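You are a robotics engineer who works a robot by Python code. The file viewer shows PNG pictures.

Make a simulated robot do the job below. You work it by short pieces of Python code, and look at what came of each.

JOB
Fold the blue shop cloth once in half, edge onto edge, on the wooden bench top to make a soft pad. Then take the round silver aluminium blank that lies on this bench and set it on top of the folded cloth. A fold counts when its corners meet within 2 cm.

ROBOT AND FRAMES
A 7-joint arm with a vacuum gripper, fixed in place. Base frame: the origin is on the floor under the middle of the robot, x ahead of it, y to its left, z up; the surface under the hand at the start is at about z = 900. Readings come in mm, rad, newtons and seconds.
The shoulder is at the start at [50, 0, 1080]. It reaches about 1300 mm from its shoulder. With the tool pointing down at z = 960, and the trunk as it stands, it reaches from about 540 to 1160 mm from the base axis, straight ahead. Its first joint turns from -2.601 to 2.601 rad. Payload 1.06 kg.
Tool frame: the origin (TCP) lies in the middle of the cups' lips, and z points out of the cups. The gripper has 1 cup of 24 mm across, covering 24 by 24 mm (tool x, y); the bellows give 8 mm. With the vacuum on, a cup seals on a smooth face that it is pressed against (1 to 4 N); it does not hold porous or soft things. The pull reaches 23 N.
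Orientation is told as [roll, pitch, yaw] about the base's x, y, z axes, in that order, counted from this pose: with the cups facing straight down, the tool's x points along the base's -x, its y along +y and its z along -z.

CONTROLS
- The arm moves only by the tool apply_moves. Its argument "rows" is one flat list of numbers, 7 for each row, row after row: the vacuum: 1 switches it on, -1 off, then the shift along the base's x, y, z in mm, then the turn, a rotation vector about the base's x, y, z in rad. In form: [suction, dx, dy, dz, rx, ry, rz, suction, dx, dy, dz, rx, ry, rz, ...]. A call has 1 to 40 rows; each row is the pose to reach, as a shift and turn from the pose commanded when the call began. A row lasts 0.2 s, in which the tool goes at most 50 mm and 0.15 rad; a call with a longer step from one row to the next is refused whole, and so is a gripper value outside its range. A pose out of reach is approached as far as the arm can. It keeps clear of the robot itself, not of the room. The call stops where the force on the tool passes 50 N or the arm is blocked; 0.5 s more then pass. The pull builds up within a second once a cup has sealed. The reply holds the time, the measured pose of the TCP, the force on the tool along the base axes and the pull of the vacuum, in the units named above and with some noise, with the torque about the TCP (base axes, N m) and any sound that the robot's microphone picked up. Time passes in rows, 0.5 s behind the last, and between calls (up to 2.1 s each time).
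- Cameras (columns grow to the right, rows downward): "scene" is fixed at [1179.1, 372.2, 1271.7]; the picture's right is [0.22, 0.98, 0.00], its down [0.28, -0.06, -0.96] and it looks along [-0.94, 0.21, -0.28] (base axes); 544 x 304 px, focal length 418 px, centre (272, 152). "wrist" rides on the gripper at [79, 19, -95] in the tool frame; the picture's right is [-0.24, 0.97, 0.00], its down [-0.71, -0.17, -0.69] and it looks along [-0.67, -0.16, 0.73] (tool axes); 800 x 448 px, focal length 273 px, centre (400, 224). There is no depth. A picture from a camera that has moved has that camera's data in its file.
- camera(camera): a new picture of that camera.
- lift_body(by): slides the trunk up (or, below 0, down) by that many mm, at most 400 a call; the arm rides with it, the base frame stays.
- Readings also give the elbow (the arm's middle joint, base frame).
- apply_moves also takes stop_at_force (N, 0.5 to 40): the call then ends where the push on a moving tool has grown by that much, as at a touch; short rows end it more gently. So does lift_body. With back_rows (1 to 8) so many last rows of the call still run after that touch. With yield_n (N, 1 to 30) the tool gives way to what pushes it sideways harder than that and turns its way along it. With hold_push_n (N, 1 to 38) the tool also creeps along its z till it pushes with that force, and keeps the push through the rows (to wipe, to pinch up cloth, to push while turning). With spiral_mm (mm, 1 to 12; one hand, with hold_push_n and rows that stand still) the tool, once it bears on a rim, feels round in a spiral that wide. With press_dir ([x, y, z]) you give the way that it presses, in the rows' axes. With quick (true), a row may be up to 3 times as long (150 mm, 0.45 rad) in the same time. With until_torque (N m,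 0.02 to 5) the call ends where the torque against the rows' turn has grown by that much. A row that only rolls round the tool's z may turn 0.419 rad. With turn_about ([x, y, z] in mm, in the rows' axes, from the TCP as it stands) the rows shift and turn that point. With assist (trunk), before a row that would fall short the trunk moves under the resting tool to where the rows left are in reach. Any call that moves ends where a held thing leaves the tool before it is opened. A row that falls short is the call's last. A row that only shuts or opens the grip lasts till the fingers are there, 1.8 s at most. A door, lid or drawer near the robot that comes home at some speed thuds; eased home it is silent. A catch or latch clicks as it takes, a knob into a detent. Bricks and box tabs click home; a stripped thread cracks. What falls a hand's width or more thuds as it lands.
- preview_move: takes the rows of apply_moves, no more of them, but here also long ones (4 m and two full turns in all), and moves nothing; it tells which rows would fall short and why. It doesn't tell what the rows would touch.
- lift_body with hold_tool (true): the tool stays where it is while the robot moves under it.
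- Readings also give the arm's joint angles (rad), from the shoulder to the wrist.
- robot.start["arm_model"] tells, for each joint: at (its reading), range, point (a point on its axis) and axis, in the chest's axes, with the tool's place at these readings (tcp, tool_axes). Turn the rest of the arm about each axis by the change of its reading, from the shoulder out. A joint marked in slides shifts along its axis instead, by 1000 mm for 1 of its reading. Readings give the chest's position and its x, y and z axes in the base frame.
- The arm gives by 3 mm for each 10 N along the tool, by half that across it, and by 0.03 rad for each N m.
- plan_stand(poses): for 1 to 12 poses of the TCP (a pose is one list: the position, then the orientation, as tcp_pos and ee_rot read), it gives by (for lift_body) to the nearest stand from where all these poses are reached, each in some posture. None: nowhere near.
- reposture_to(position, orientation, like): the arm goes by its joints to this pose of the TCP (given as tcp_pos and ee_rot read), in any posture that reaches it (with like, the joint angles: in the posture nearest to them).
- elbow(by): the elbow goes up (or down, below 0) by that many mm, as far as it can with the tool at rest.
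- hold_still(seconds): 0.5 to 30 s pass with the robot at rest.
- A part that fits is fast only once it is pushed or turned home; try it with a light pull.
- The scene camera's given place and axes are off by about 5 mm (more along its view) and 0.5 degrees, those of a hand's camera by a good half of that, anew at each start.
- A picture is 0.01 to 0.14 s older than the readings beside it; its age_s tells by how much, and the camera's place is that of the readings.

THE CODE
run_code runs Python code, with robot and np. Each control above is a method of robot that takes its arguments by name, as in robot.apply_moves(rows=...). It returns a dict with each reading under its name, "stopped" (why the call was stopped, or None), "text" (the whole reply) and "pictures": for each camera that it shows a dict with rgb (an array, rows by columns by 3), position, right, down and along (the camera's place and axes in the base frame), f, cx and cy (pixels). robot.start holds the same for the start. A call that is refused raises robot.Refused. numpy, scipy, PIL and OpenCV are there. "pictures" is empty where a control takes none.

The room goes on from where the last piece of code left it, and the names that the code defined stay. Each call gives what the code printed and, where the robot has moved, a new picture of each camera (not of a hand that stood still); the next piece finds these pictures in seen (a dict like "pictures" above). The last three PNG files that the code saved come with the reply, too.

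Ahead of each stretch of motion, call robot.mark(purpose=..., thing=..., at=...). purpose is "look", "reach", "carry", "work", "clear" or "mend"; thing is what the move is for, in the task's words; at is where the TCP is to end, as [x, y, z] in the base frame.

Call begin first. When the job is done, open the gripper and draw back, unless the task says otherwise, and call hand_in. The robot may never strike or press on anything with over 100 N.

Request:
begin()

```text
The code runs in /workdir/runs/start0.
time_s: 0.0
tcp_pos: [-105.2, 932.6, 1189.4]
ee_rot: [-0.001, -0.001, 0.0]
wrist_force: [0.6, 0.2, -0.6]
ft_torque: [-0.01, -0.03, -0.01]
pull: 0.0
joint angles: [-1.737, 1.88, 0.257, 0.257, 0.0, -1.88, 1.737]
elbow: [-89.3, 840.7, 1354.0]
trunk travel left (down, up): [-575.0, 135.0]
chest position: [-0.9, 0.3, 1080.2]
chest axes: [[1.0, -0.0002, 0.0001], [0.0002, 1.0, -0.0002], [-0.0001, 0.0002, 1.0]]
at 0 s; pictures: scene, wrist
```

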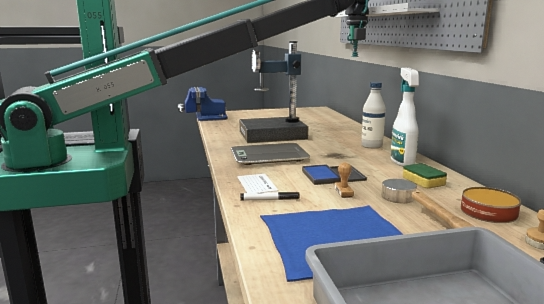

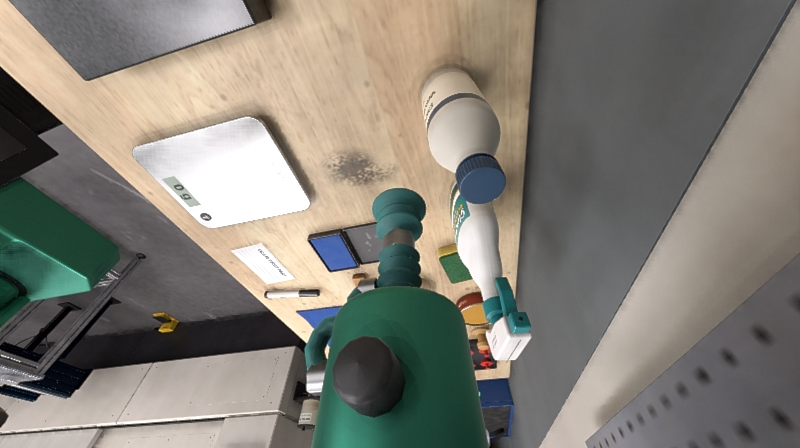

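```python
import numpy as np, cv2
from PIL import Image
print(robot.start.keys())
print(robot.start['text'])
print(robot.start['arm_model'])
for k,p in robot.start['pictures'].items():
    print(k,{a:b for a,b in p.items() if a!='rgb'})
s=robot.start['pictures']['scene']['rgb']
Image.fromarray(s).resize((544*3,304*3),Image.LANCZOS).save('scene_big.png')
Image.fromarray(s[150:304,220:544]).resize((324*5,154*5),Image.LANCZOS).save('scene_crop.png')
w=robot.start['pictures']['wrist']['rgb']
Image.fromarray(w).resize((1600,896),Image.LANCZOS).save('wrist_big.png')
print([m for m in dir(robot) if not m.startswith('_')])
```

```text
dict_keys(['stopped', 'text', 'time_s', 'tcp_pos', 'ee_rot', 'wrist_force', 'ft_torque', 'pull', 'joint angles', 'elbow', 'trunk travel left (down, up)', 'chest position', 'chest axes', 'pictures', 'arm_model'])
time_s: 0.0
tcp_pos: [-105.2, 932.6, 1189.4]
ee_rot: [-0.001, -0.001, 0.0]
wrist_force: [0.6, 0.2, -0.6]
ft_torque: [-0.01, -0.03, -0.01]
pull: 0.0
joint angles: [-1.737, 1.88, 0.257, 0.257, 0.0, -1.88, 1.737]
elbow: [-89.3, 840.7, 1354.0]
trunk travel left (down, up): [-575.0, 135.0]
chest position: [-0.9, 0.3, 1080.2]
chest axes: [[1.0, -0.0002, 0.0001], [0.0002, 1.0, -0.0002], [-0.0001, 0.0002, 1.0]]
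{'at': [-1.7366, 1.88007, 0.25656, 0.25656, 0.0, -1.88007, 1.73678], 'range': [[-2.56563, 2.56563], [0.66323, 2.40855], [0.0, 0.31416], [0.0, 0.31416], [-2.86234, 2.86234], [-2.00713, 2.00713], [-3.00197, 3.00197]], 'point': [[50.1, -0.2, -129.9], [50.1, -0.2, 0.1], [-46.8, 579.0, 187.9], [-90.3, 838.9, 272.2], [-90.3, 838.9, 272.2], [-106.0, 932.8, 302.6], [-106.1, 932.8, 237.6]], 'axis': [[-0.0001, 0.0002, -1.0], [0.9863, 0.1651, 0.0], [-0.1572, 0.9394, 0.3046], [-0.1572, 0.9394, 0.3046], [-0.1572, 0.9394, 0.3046], [0.9863, 0.165, 0.0], [0.0, 0.0002, -1.0]], 'slides': [False, False, True, True, False, False, False], 'tcp': [-106.1, 932.9, 109.6], 'tool_axes': [[-1.0, 0.0002, 0.0], [0.0002, 1.0, 0.0002], [0.0, 0.0002, -1.0]]}
scene {'position': array([1179.1,  372.2, 1271.7]), 'right': array([0.2177, 0.976 , 0.    ]), 'down': array([ 0.2764, -0.0616, -0.9591]), 'along': array([-0.9361,  0.2088, -0.2832]), 'f': 417.6, 'cx': 272.0, 'cy': 152.0, 'age_s': 0.03}
wrist {'position': array([-185. ,  952.2, 1284.1]), 'right': array([2.352e-01, 9.720e-01, 6.000e-04]), 'down': array([ 0.7082, -0.1718,  0.6847]), 'along': array([ 0.6656, -0.1606, -0.7288]), 'f': 272.8, 'cx': 400.0, 'cy': 224.0, 'age_s': 0.032}
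['Refused', 'start']
at 0 s; pictures: scene_big.png, scene_crop.png, wrist_big.png
```

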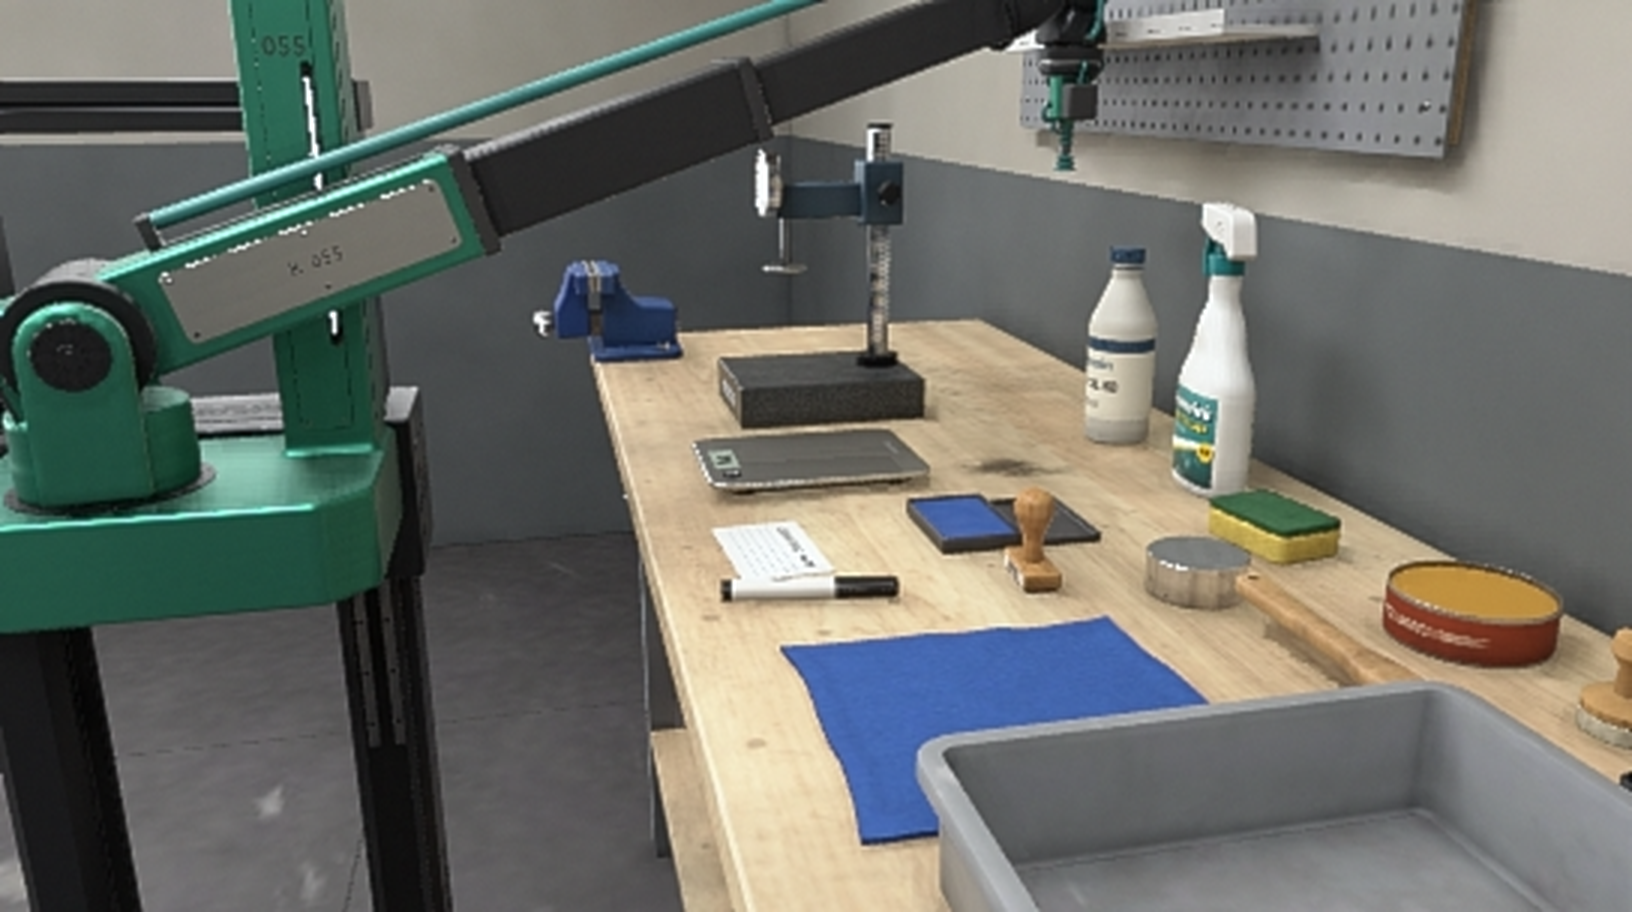

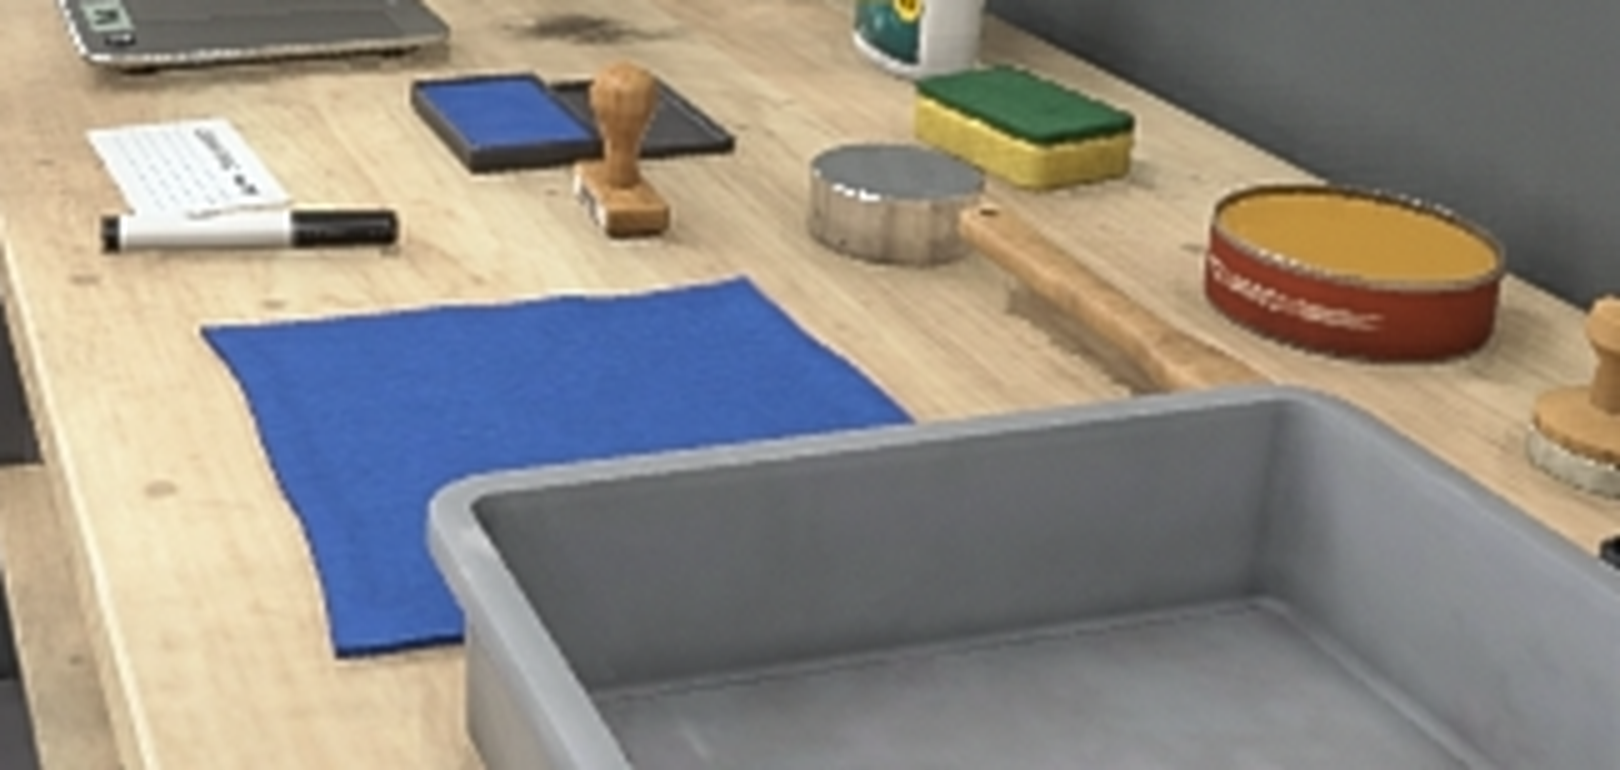

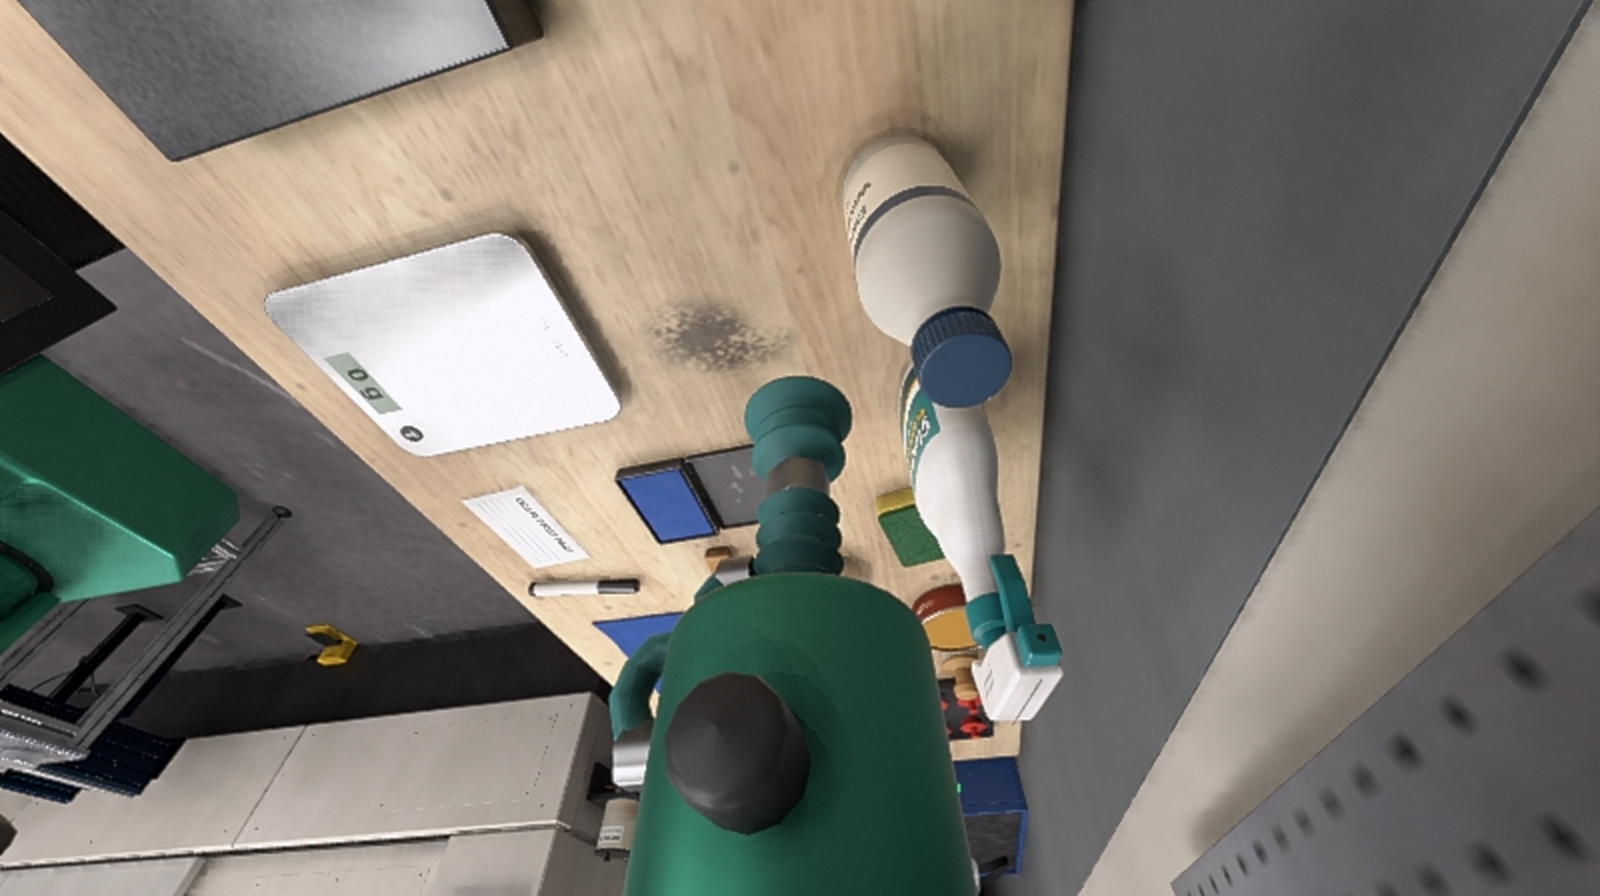

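```python
def ray(p,u,v):
    d=np.array(p['along'])+np.array(p['right'])*(u-p['cx'])/p['f']+np.array(p['down'])*(v-p['cy'])/p['f']
    return np.array(p['position'],float),d/np.linalg.norm(d)
def hit(p,u,v,z=900):
    o,d=ray(p,u,v); return o+d*(z-o[2])/d[2]
def proj(p,X):
    X=np.atleast_2d(np.array(X,float))-np.array(p['position'])
    a=X@p['along']; return np.c_[p['cx']+p['f']*(X@p['right'])/a,p['cy']+p['f']*(X@p['down'])/a]
def tri(p1,uv1,p2,uv2):
    o1,d1=ray(p1,*uv1);o2,d2=ray(p2,*uv2)
    t=np.linalg.lstsq(np.c_[d1,-d2],o2-o1,rcond=None)[0]
    a=o1+d1*t[0];b=o2+d2*t[1];return (a+b)/2,np.linalg.norm(a-b)
S0=robot.start['pictures']['scene'];W0=robot.start['pictures']['wrist']
np.set_printoptions(precision=1,suppress=True)
def cr(x,y): return (220+x/5-0.5,150+y/5-0.5)
for n,(x,y) in dict(c1=(203,327),c2=(745,277),c3=(337,657),e=(912,422),blank_bot=(897,265),pen_l=(103,245),pen_r=(398,240),stamp=(640,237),edge1=(0,270),edge2=(140,768),brush=(1010,305),sponge=(1040,190),tin=(1370,358)).items():
    print(n,hit(S0,*cr(x,y)))
print('blank top',[hit(S0,*cr(897,171),z) for z in (920,925,930,935)])
print('tub rim',[hit(S0,*cr(440,490),z) for z in (980,1000,1020)],[hit(S0,*cr(1300,388),z) for z in (980,1000,1020)])
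print(tri(S0,cr(203,327),W0,(593/2,622/2)))
print(tri(S0,cr(103,233),W0,(530/2,589/2)))
print(tri(S0,cr(88,131),W0,(463/2,500/2)))
print(tri(S0,cr(225,119),W0,(524/2,487/2)))
def ortho(p,x0,x1,y0,y1,z=900,s=2):
    xs=np.arange(x0,x1,1/s);ys=np.arange(y1,y0,-1/s)
    X,Y=np.meshgrid(xs,ys);P=np.c_[X.ravel(),Y.ravel(),np.full(X.size,z)]
    uv=proj(p,P).astype(np.float32)
    a=(P-p['position'])@p['along']; uv[a<=0]=-10
    im=cv2.remap(np.ascontiguousarray(p['rgb']),uv[:,0].reshape(X.shape),uv[:,1].reshape(X.shape),cv2.INTER_CUBIC)
    return im
def grid(im,x0,x1,y0,y1,s=2,step=50):
    im=im.copy()
    for x in range(int(np.ceil(x0/step)*step),int(x1),step):
        u=int((x-x0)*s); cv2.line(im,(u,0),(u,12),(255,255,0),1); cv2.putText(im,str(x),(u+2,22),0,0.4,(255,255,0),1)
        for y in range(int(np.ceil(y0/step)*step),int(y1),step):
            v=int((y1-y)*s); cv2.drawMarker(im,(u,v),(255,255,0),cv2.MARKER_CROSS,6,1)
    for y in range(int(np.ceil(y0/step)*step),int(y1),step):
        v=int((y1-y)*s); cv2.putText(im,str(y),(2,v-2),0,0.4,(255,255,0),1)
    return im
Image.fromarray(grid(ortho(S0,-300,900,350,1150,s=1.2),-300,900,350,1150,s=1.2)).save('o.png')
```

```text
c1 [396.3 521.4 900. ]
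c2 [397.7 764.  900. ]
c3 [638.1 516.3 900. ]
e [537.  766.8 900. ]
blank_bot [400.2 835.9 900. ]
pen_l [300.4 493.6 900. ]
pen_r [324.  626.7 900. ]
stamp [344.9 736.5 900. ]
edge1 [318.7 444.9 900. ]
edge2 [678.5 448.4 900. ]
brush [449.6 861.4 900. ]
sponge [331.7 950.  900. ]
tin [527.3 974.7 900. ]
blank top [array([340.4, 866.9, 920. ]), array([352.3, 859.8, 925. ]), array([364.2, 852.8, 930. ]), array([376.2, 845.8, 935. ])]
tub rim [array([683.2, 533.4, 980. ]), array([ 717.2,  522.3, 1000. ]), array([ 751.2,  511.3, 1020. ])] [array([680.9, 809.2, 980. ]), array([ 715.1,  779.2, 1000. ]), array([ 749.2,  749.3, 1020. ])]
(array([409.1, 519.2, 905.9]), np.float64(0.5634020255780083))
(array([309.4, 491. , 910.8]), np.float64(3.6014804053952787))
(array([152.3, 507. , 902.9]), np.float64(1.5220733726087246))
(array([149.7, 580.7, 902.9]), np.float64(1.512093631312565))
at 0 s; pictures: o.png
```

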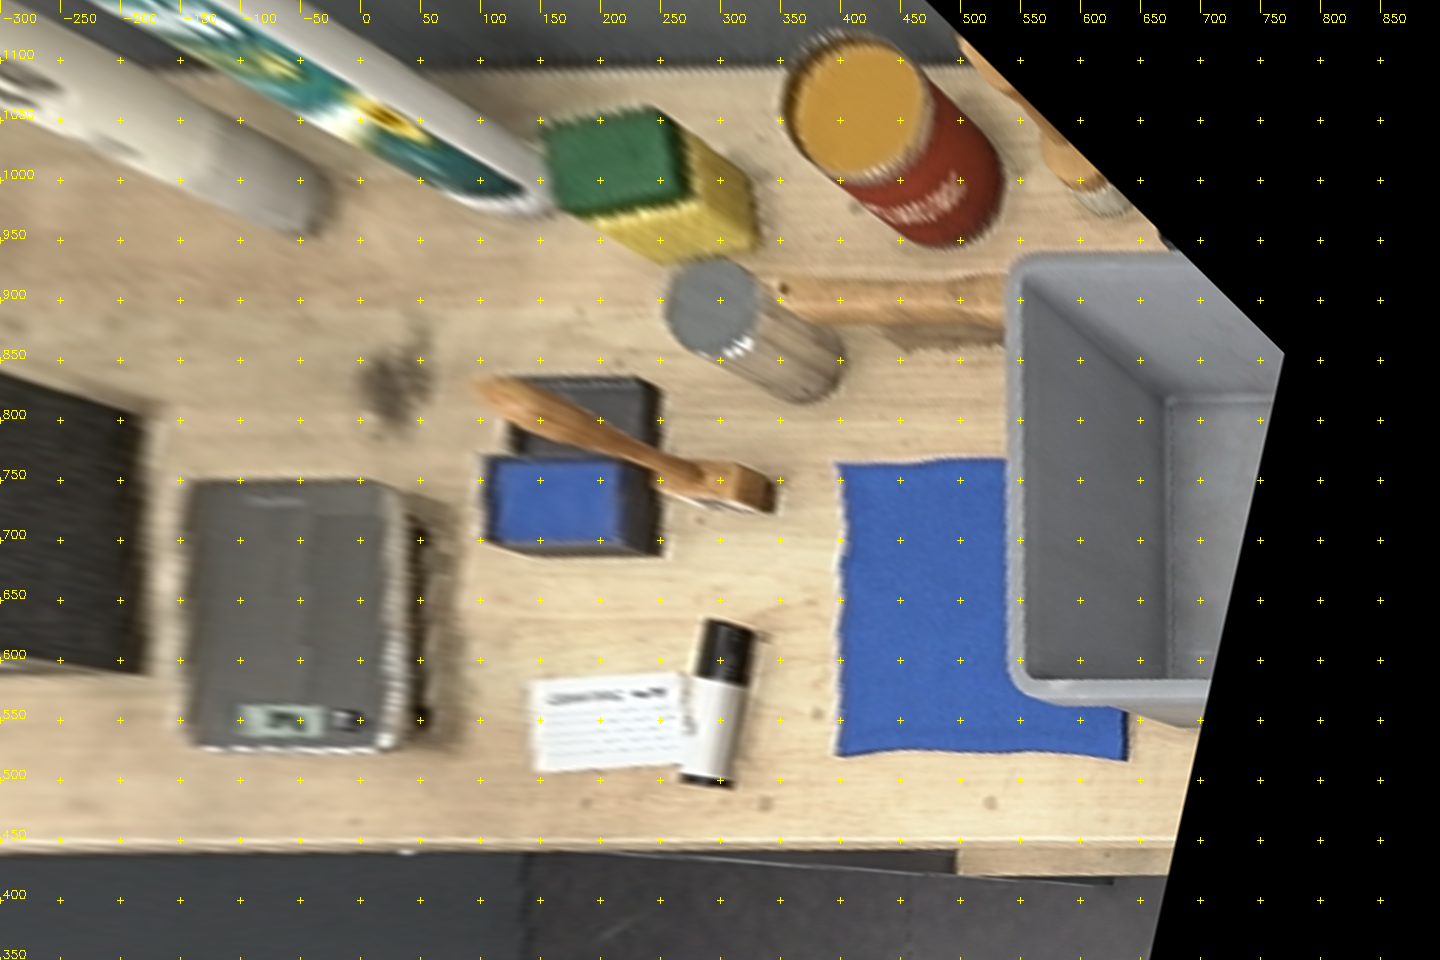

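```python
import time, os, shutil
print(os.cpu_count(), shutil.which('gcc'), shutil.which('cc'))
def avg(cam,n=4):
    ps=[robot.camera(camera=cam)['pictures'][cam] for _ in range(n)]
    p=dict(ps[-1]); p['rgb']=np.mean([q['rgb'].astype(float) for q in ps],0).round().astype(np.uint8); return p
def crop(p,u0,v0,u1,v1,s,name):
    Image.fromarray(p['rgb'][v0:v1,u0:u1]).resize(((u1-u0)*s,(v1-v0)*s),Image.BICUBIC).save(name)
Sa=avg('scene');Wa=avg('wrist')
crop(Sa,325,0,390,65,14,'a.png')
crop(Wa,120,100,400,340,5,'b.png')
crop(Sa,360,150,544,260,8,'c.png')
```

```text
2 None None
at 0 s; pictures: a.png, b.png, c.png
```

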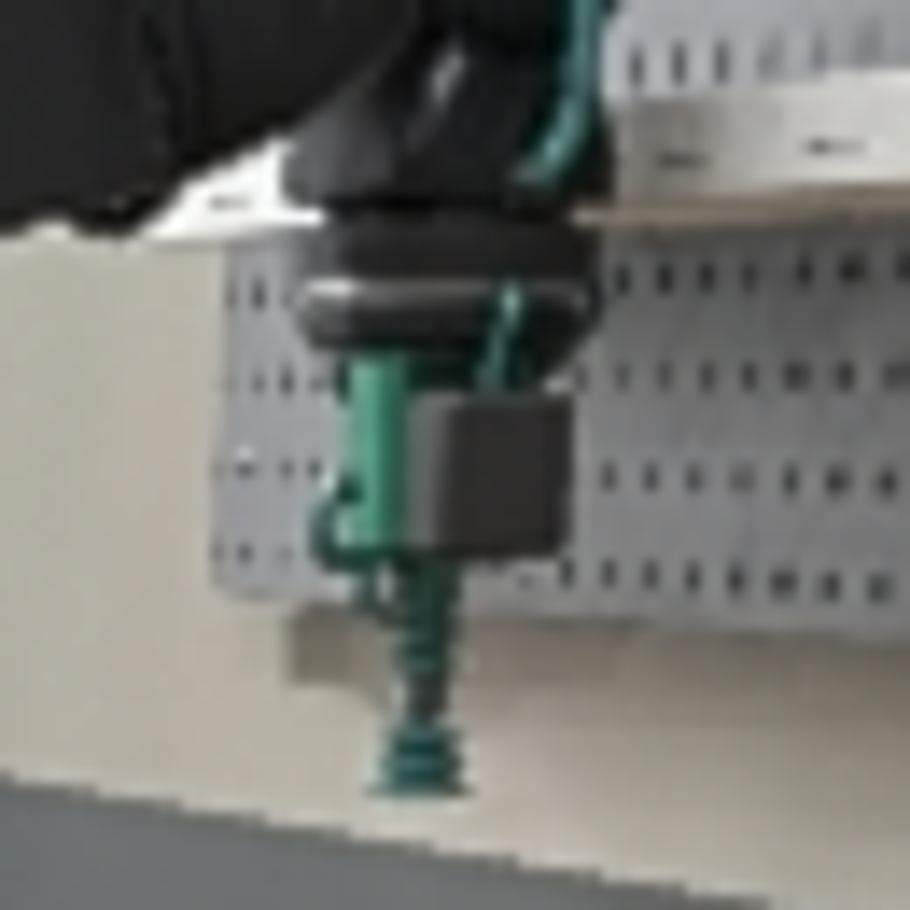

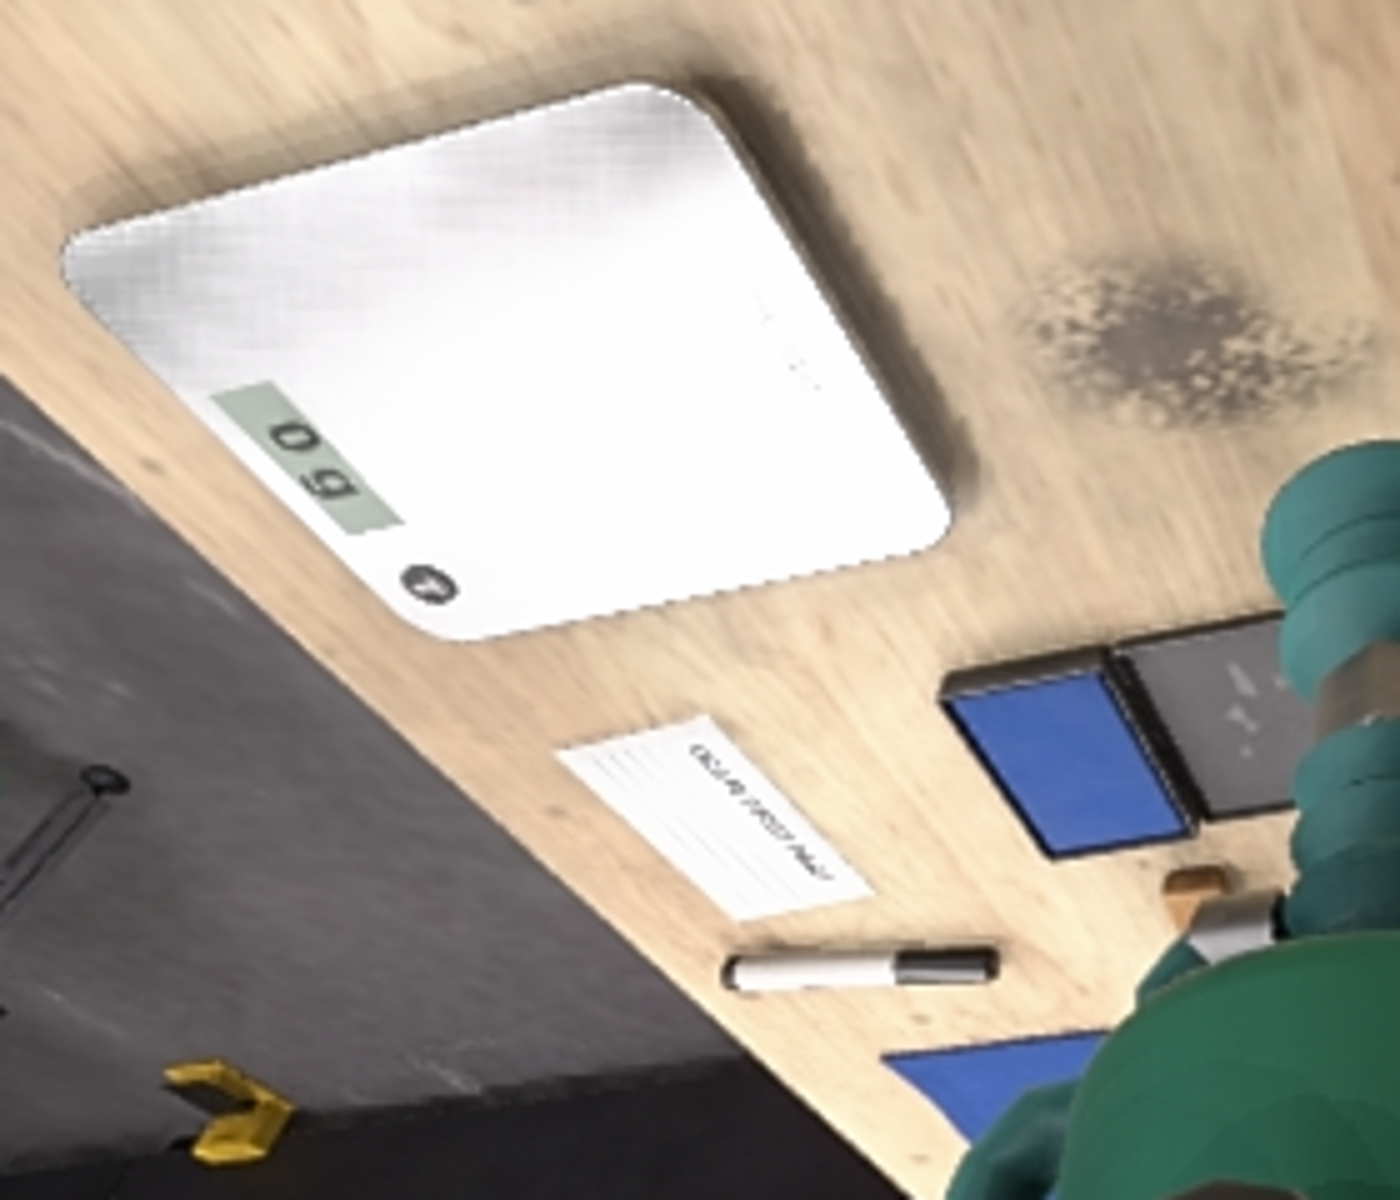

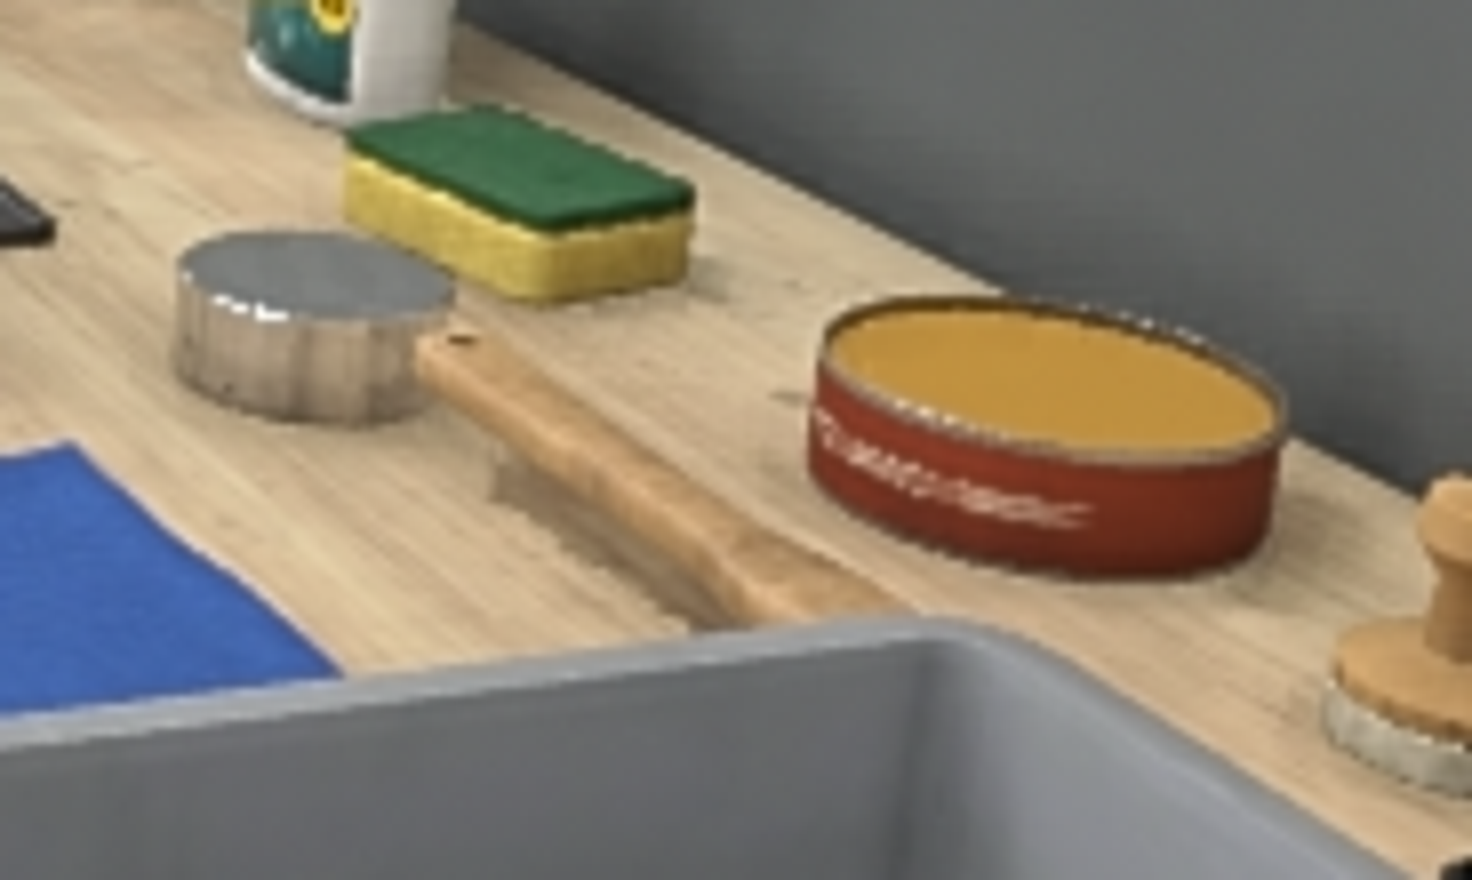

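```python
from scipy.spatial.transform import Rotation as Rot, Slerp
from scipy.interpolate import CubicSpline, PchipInterpolator
R0=np.diag([-1.,1,-1])
def Rof(rpy): return Rot.from_euler('xyz',rpy).as_matrix()@R0
def rpyof(R): return Rot.from_matrix(R@R0.T).as_euler('xyz')
class St: pass
st=St(); st.p=np.array(robot.start['tcp_pos'],float); st.R=Rof([0,0,0]); st.last=robot.start
def path(wps,v=45,w=0.13,ease=True,p0=None,Rs=None):
    """wps: list of (pos,R or None). smooth path -> list of (pos,R) rows"""
    P=[st.p if p0 is None else np.array(p0,float)];Rl=[st.R if Rs is None else Rs]
    for p,R in wps: P.append(np.array(p,float)); Rl.append(Rl[-1] if R is None else R)
    P=np.array(P);RR=Rot.from_matrix(np.array(Rl))
    seg=[max(np.linalg.norm(P[i+1]-P[i])/v,(RR[i+1]*RR[i].inv()).magnitude()/w,1e-3) for i in range(len(P)-1)]
    t=np.r_[0,np.cumsum(seg)]
    f=PchipInterpolator(t,P) if len(P)>2 else (lambda s: P[0]+np.outer(s/t[-1],P[1]-P[0]))
    sl=Slerp(t,RR)
    s=np.linspace(0,t[-1],2000);Q=f(s);Rq=sl(s)
    c=np.r_[0,np.cumsum(np.maximum(np.linalg.norm(np.diff(Q,axis=0),axis=1)/v,(Rq[1:]*Rq[:-1].inv()).magnitude()/w)+1e-9)]
    n=int(np.ceil(c[-1]+(1 if ease and c[-1]>1.5 else 0)-1e-6));n=max(n,1)
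    wts=np.ones(n)
    if ease and n>=3: wts[0]=wts[-1]=0.5
    cc=np.cumsum(wts)/wts.sum()*c[-1]
    ss=np.clip(np.interp(cc,c,s),0,t[-1])
    return list(zip(f(ss),sl(ss).as_matrix()))
def mkrows(poses,suc):
    rows=[]
    for i,(p,R) in enumerate(poses):
        s_=suc[i] if hasattr(suc,'__len__') else suc
        rows+= [s_,*(np.array(p)-st.p),*Rot.from_matrix(R@st.R.T).as_rotvec()]
    return [float(x) for x in rows]
def go(poses,suc=-1,show=True,**kw):
    r=robot.apply_moves(rows=mkrows(poses,suc),**kw); st.last=r
    if r['stopped'] or 'hold_push_n' in kw or 'yield_n' in kw:
        st.p=np.array(r['tcp_pos'],float); 
        st.R=Rof(r['ee_rot']) if np.linalg.norm(Rot.from_matrix(Rof(r['ee_rot'])@poses[-1][1].T).as_rotvec())>0.02 else poses[-1][1]
    else: st.p=np.array(poses[-1][0],float); st.R=poses[-1][1]
    if show: print(r['text'])
    return r
def prev(poses): 
    r=robot.preview_move(rows=mkrows(poses,-1)); print(r['text']); return r
ps=path([((150,760,1175),None),((410,630,1110),None)])
prev(ps)
robot.mark(purpose='reach',thing='blue shop cloth',at=[410,630,1110])
r=go(ps)
```

```text
every row is in reach
time_s: 3.5
tcp_pos: [409.5, 632.5, 1109.0]
ee_rot: [-0.001, 0.001, 0.0]
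wrist_force: [0.8, 0.5, 0.9]
ft_torque: [0.0, 0.01, 0.0]
pull: 0.0
joint angles: [-1.052, 1.868, 0.14, 0.14, 0.002, -1.868, 1.052]
elbow: [363.9, 548.0, 1273.5]
joints allow a turn about the tool's z of: [1.92, -4.014]
trunk travel left (down, up): [-575.0, 135.0]
chest position: [-0.9, 0.3, 1080.2]
chest axes: [[1.0, 0.0, 0.0001], [0.0, 1.0, -0.0002], [-0.0001, 0.0002, 1.0]]
at 4 s; pictures: scene, wrist
```

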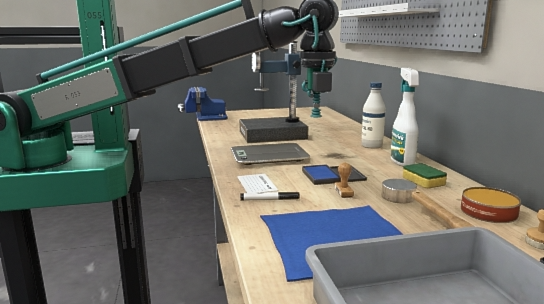

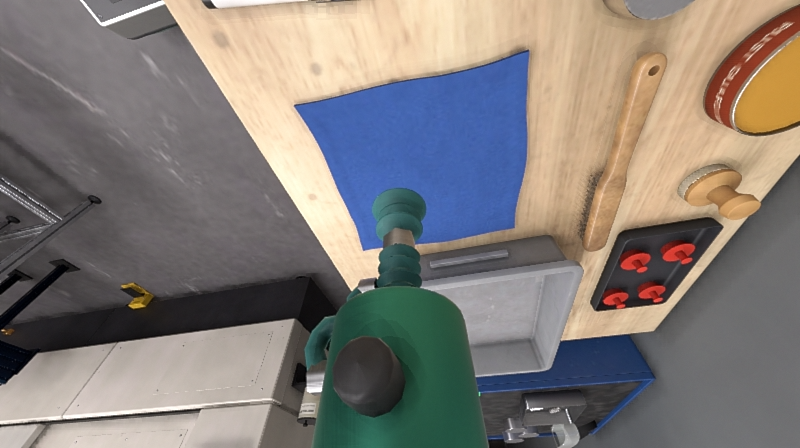

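```python
S1=avg('scene');W1=avg('wrist')
Image.fromarray(grid(ortho(W1,300,900,400,1100,s=1.8),300,900,400,1100,s=1.8)).save('o.png')
crop(S1,240,0,360,130,9,'a.png')
crop(W1,500,0,800,320,4,'b.png')
for n,uv in dict(A=(295,105),D=(529,50),B=(362,250),C=(514,227)).items(): print(n,hit(W1,*uv,902))
print(tri(S1,cr(203,327),W1,(295,105)),tri(S1,cr(745,277),W1,(529,50)),tri(S1,cr(337,655),W1,(362,250)))
print(tri(S1,(360+460/8-.5,150+341/8-.5),W1,(653,71)))
```

```text
A [407.6 515.9 902. ]
D [413.9 756.  902. ]
B [646.8 508.7 902. ]
C [651.6 751.7 902. ]
(array([406.9, 518.5, 905.5]), np.float64(1.9134313758827395)) (array([412.9, 755.3, 907. ]), np.float64(2.064316684784221)) (array([643.8, 512.5, 905.3]), np.float64(4.478366679710677))
(array([445.1, 848.4, 940.9]), np.float64(1.4835157420106526))
at 4 s; pictures: o.png, a.png, b.png
```

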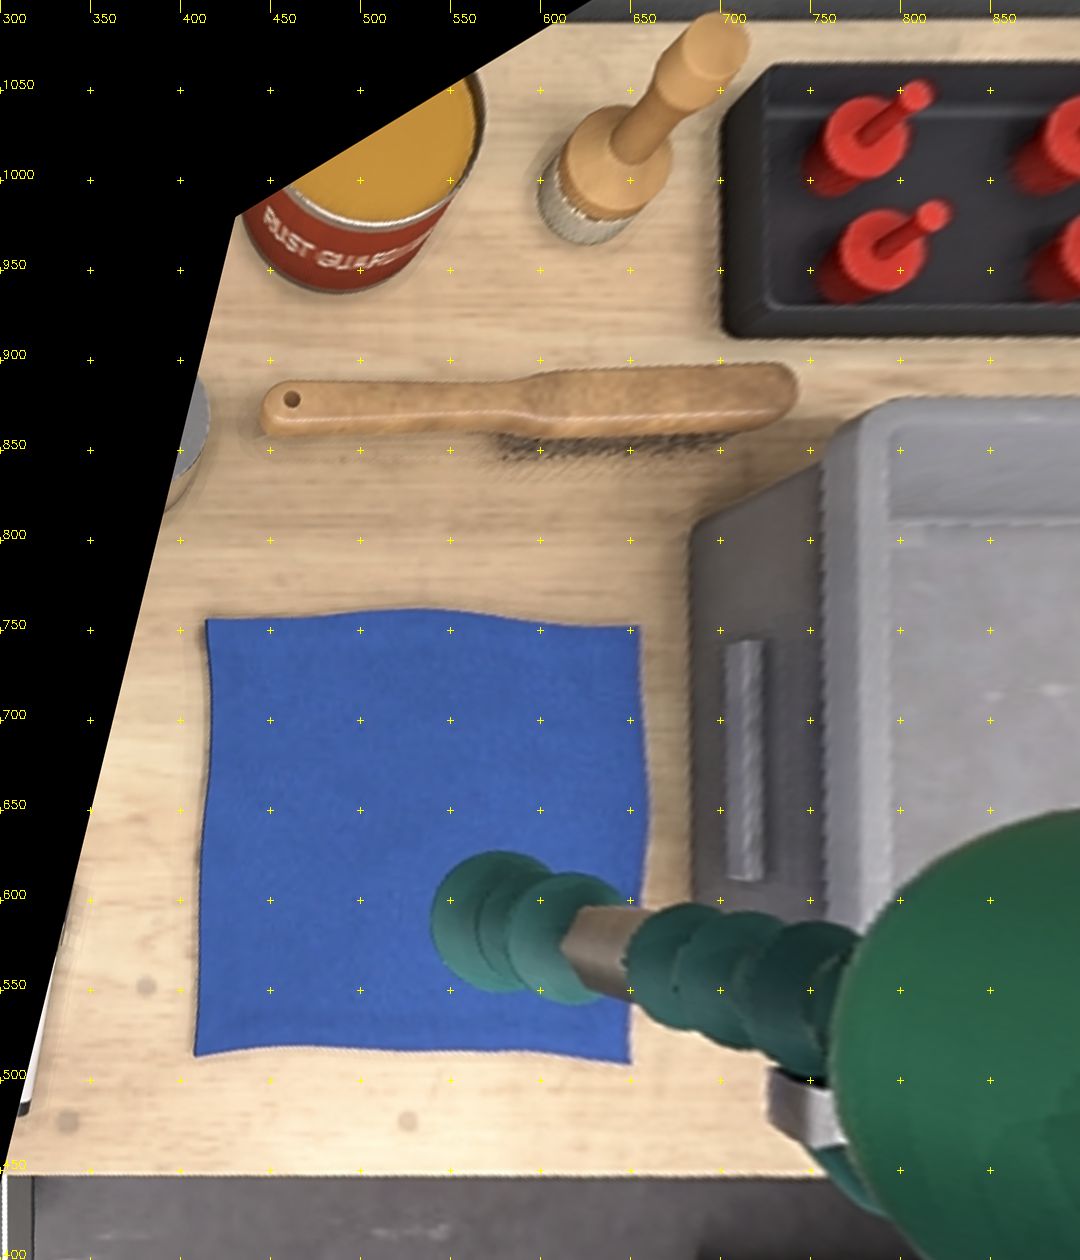

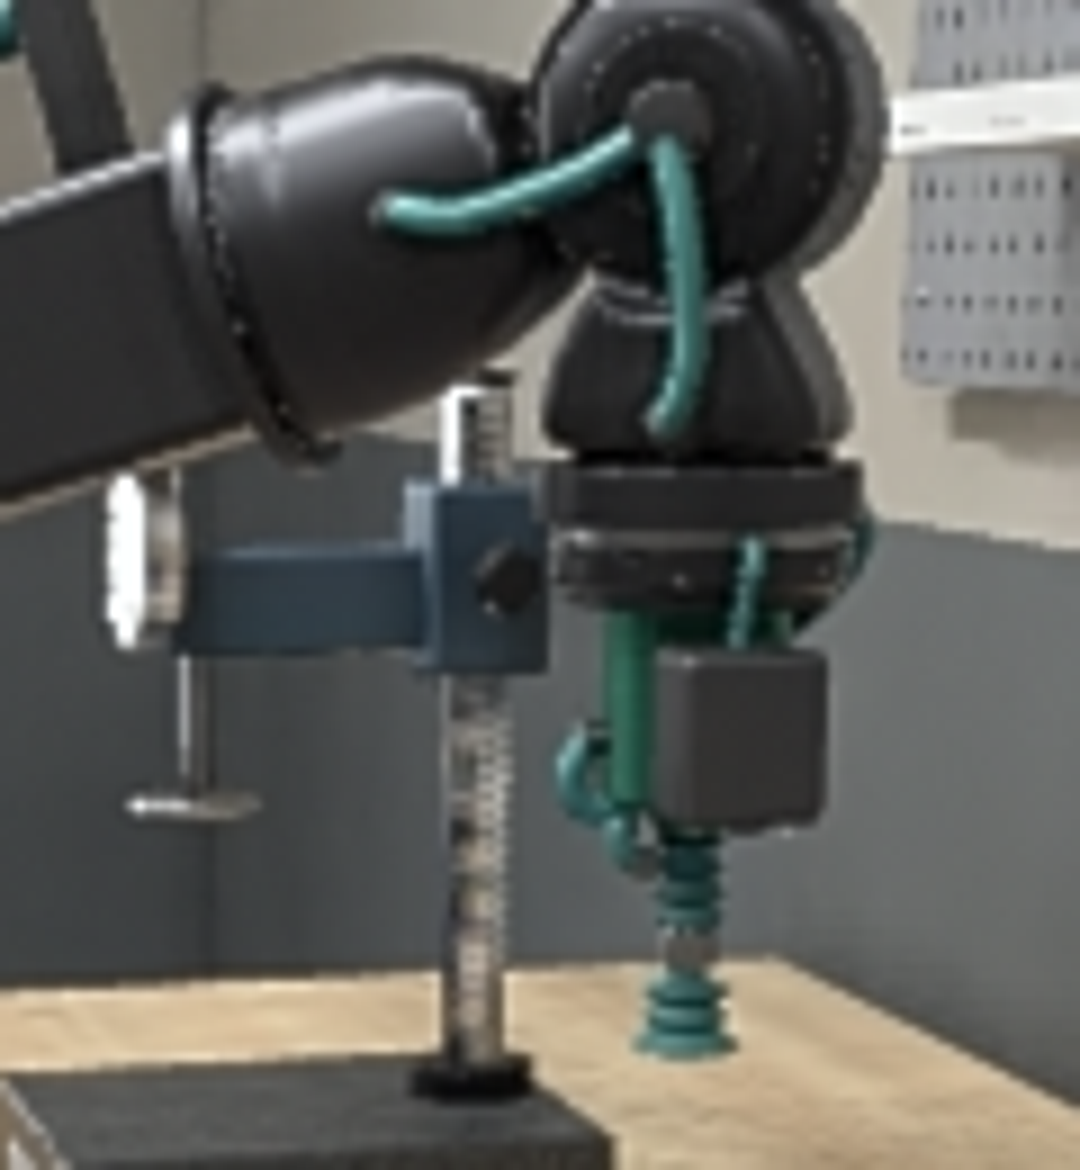

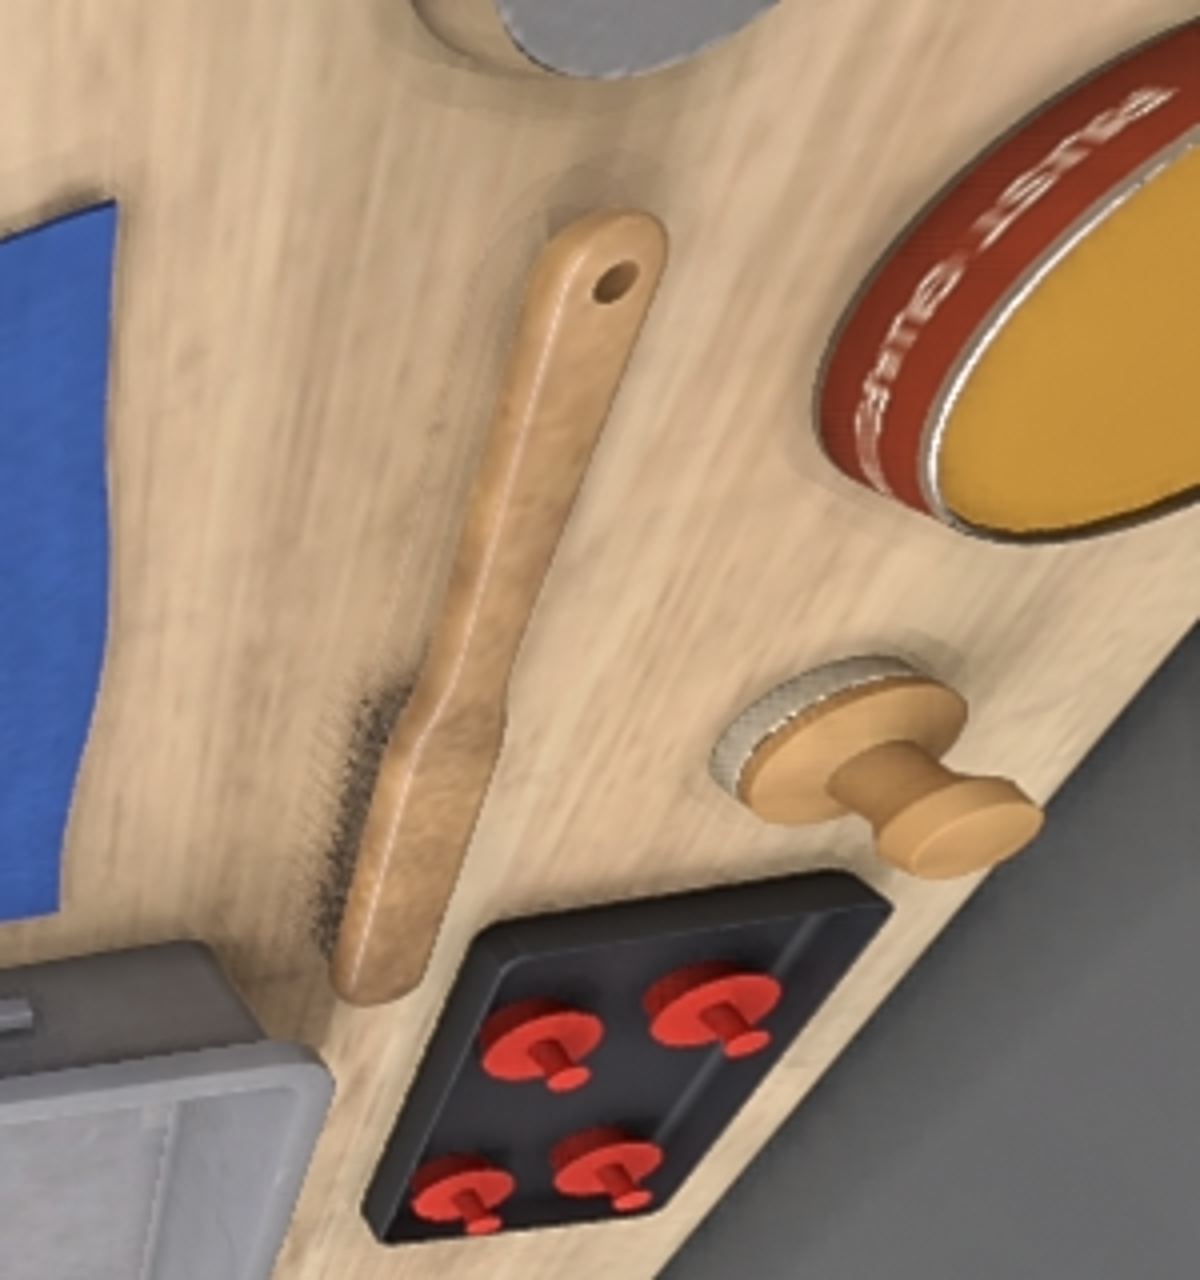

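```python
robot.mark(purpose='reach',thing='blue shop cloth',at=[528,566,903])
r=go(path([((505,578,985),None),((528,566,918),None)]))
r=go([(np.array([528,566,918-3*i]),st.R) for i in range(1,9)],suc=1,stop_at_force=2.0)
r=robot.hold_still(seconds=1.0);print(r['text'])
```

```text
time_s: 5.5
tcp_pos: [528.0, 566.2, 918.3]
ee_rot: [-0.001, -0.001, 0.0]
wrist_force: [-0.3, -0.1, -0.2]
ft_torque: [-0.02, 0.0, 0.01]
pull: 0.0
joint angles: [-0.871, 1.613, 0.131, 0.131, 0.0, -1.613, 0.871]
elbow: [463.5, 490.8, 1107.3]
joints allow a turn about the tool's z of: [2.094, -3.84]
trunk travel left (down, up): [-575.0, 135.0]
chest position: [-0.9, 0.2, 1080.2]
chest axes: [[1.0, 0.0, 0.0001], [0.0, 1.0, -0.0001], [-0.0001, 0.0001, 1.0]]
time_s: 7.5
tcp_pos: [527.1, 567.8, 898.8]
ee_rot: [-0.001, -0.001, 0.0]
wrist_force: [0.3, -0.2, 0.1]
ft_torque: [0.02, 0.01, -0.01]
pull: 22.9
joint angles: [-0.871, 1.588, 0.131, 0.131, 0.0, -1.588, 0.871]
elbow: [462.3, 488.3, 1093.7]
joints allow a turn about the tool's z of: [2.094, -3.84]
trunk travel left (down, up): [-575.0, 135.0]
chest position: [-0.7, 0.3, 1080.1]
chest axes: [[1.0, 0.0, -0.0001], [0.0, 1.0, -0.0002], [0.0001, 0.0002, 1.0]]
stopped in row 8: the force on the tool changed by as much as was asked; the commanded pose now lies on the row's line, as far along as the tool got
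time_s: 8.5
tcp_pos: [526.0, 566.6, 901.1]
ee_rot: [-0.001, -0.001, 0.0]
wrist_force: [0.0, -0.2, 0.3]
mean force: [-0.13, -0.42, -0.09]
ft_torque: [0.02, 0.0, -0.03]
pull: 22.6
joint angles: [-0.871, 1.588, 0.131, 0.131, 0.0, -1.588, 0.871]
elbow: [462.3, 488.3, 1093.7]
trunk travel left (down, up): [-575.0, 135.0]
chest position: [-0.8, 0.3, 1080.2]
chest axes: [[1.0, 0.0, 0.0], [0.0, 1.0, -0.0002], [0.0, 0.0002, 1.0]]
at 9 s; pictures: scene, wrist
```

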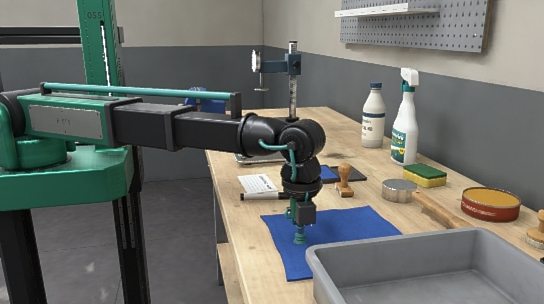

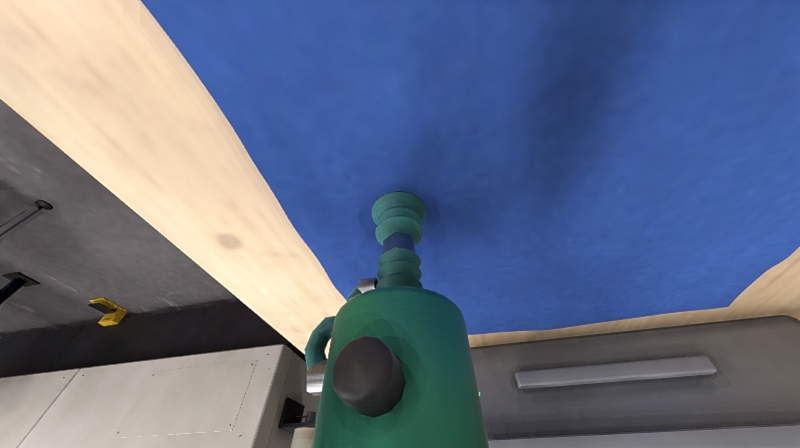

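```python
W2=seen['wrist']
st.p=np.array([527.5,566.5,900.])
robot.mark(purpose='work',thing='blue shop cloth',at=[527,566,910])
r=go([(st.p+[0,0,2*i],st.R) for i in range(1,6)],suc=1,stop_at_force=3.0)
```

```text
time_s: 9.5
tcp_pos: [526.6, 567.5, 901.0]
ee_rot: [-0.001, -0.001, 0.0]
wrist_force: [-0.2, -0.2, 0.4]
ft_torque: [-0.01, 0.03, -0.03]
pull: 23.2
joint angles: [-0.871, 1.588, 0.131, 0.131, 0.0, -1.588, 0.871]
elbow: [460.9, 491.9, 1092.3]
joints allow a turn about the tool's z of: [2.094, -3.84]
trunk travel left (down, up): [-575.0, 135.0]
chest position: [-0.9, 0.2, 1080.3]
chest axes: [[1.0, 0.0, 0.0001], [0.0, 1.0, -0.0001], [-0.0001, 0.0001, 1.0]]
stopped in row 3: the force on the tool changed by as much as was asked; the commanded pose now lies on the row's line, as far along as the tool got
at 10 s; pictures: scene, wrist
```

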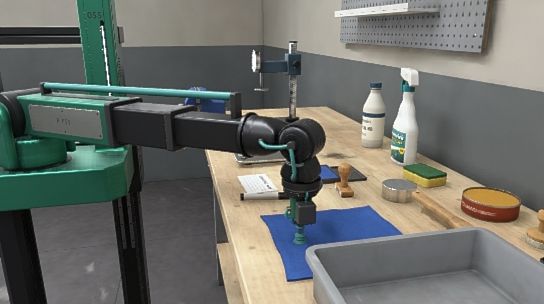

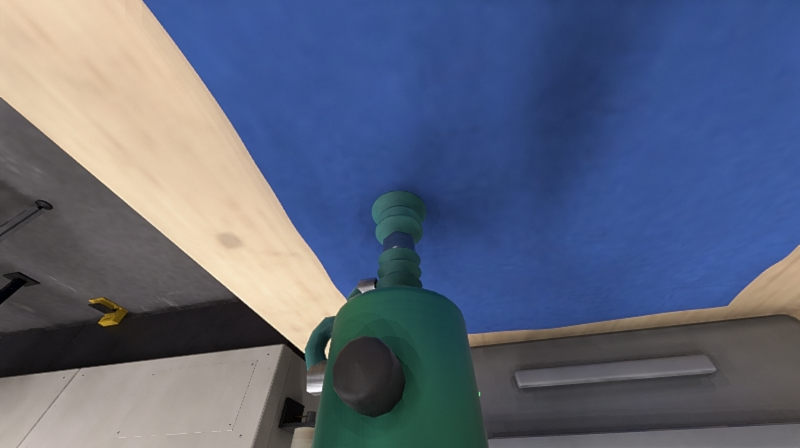

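```python
robot.mark(purpose='work',thing='blue shop cloth',at=[521,531,900])
r=go([(st.p.copy(),st.R)]*3,suc=-1)
print(st.p)
r=go(path([(st.p+[-7,-35,0],None)],v=10))
```

```text
time_s: 10.7
tcp_pos: [526.3, 567.1, 901.4]
ee_rot: [-0.001, -0.001, 0.0]
wrist_force: [-0.8, 0.0, 2.4]
mean force: [0.09, 0.5, 1.73]
ft_torque: [0.04, -0.01, -0.02]
pull: 0.1
joint angles: [-0.871, 1.59, 0.131, 0.131, 0.0, -1.59, 0.871]
elbow: [460.9, 491.9, 1092.3]
joints allow a turn about the tool's z of: [2.094, -3.84]
trunk travel left (down, up): [-575.0, 135.0]
chest position: [-0.9, 0.2, 1080.2]
chest axes: [[1.0, 0.0, 0.0001], [0.0, 1.0, 0.0], [-0.0001, 0.0, 1.0]]
[526.6 567.5 901. ]
time_s: 12.1
tcp_pos: [520.0, 532.0, 901.4]
ee_rot: [-0.001, -0.001, 0.0]
wrist_force: [0.2, 1.3, 3.4]
ft_torque: [-0.02, 0.01, -0.01]
pull: 0.1
joint angles: [-0.848, 1.59, 0.115, 0.115, 0.0, -1.59, 0.848]
elbow: [454.6, 454.6, 1088.2]
joints allow a turn about the tool's z of: [2.094, -3.84]
trunk travel left (down, up): [-575.0, 135.0]
chest position: [-1.0, 0.2, 1080.2]
chest axes: [[1.0, 0.0, 0.0002], [0.0, 1.0, -0.0001], [-0.0002, 0.0001, 1.0]]
at 12 s; pictures: scene, wrist
```

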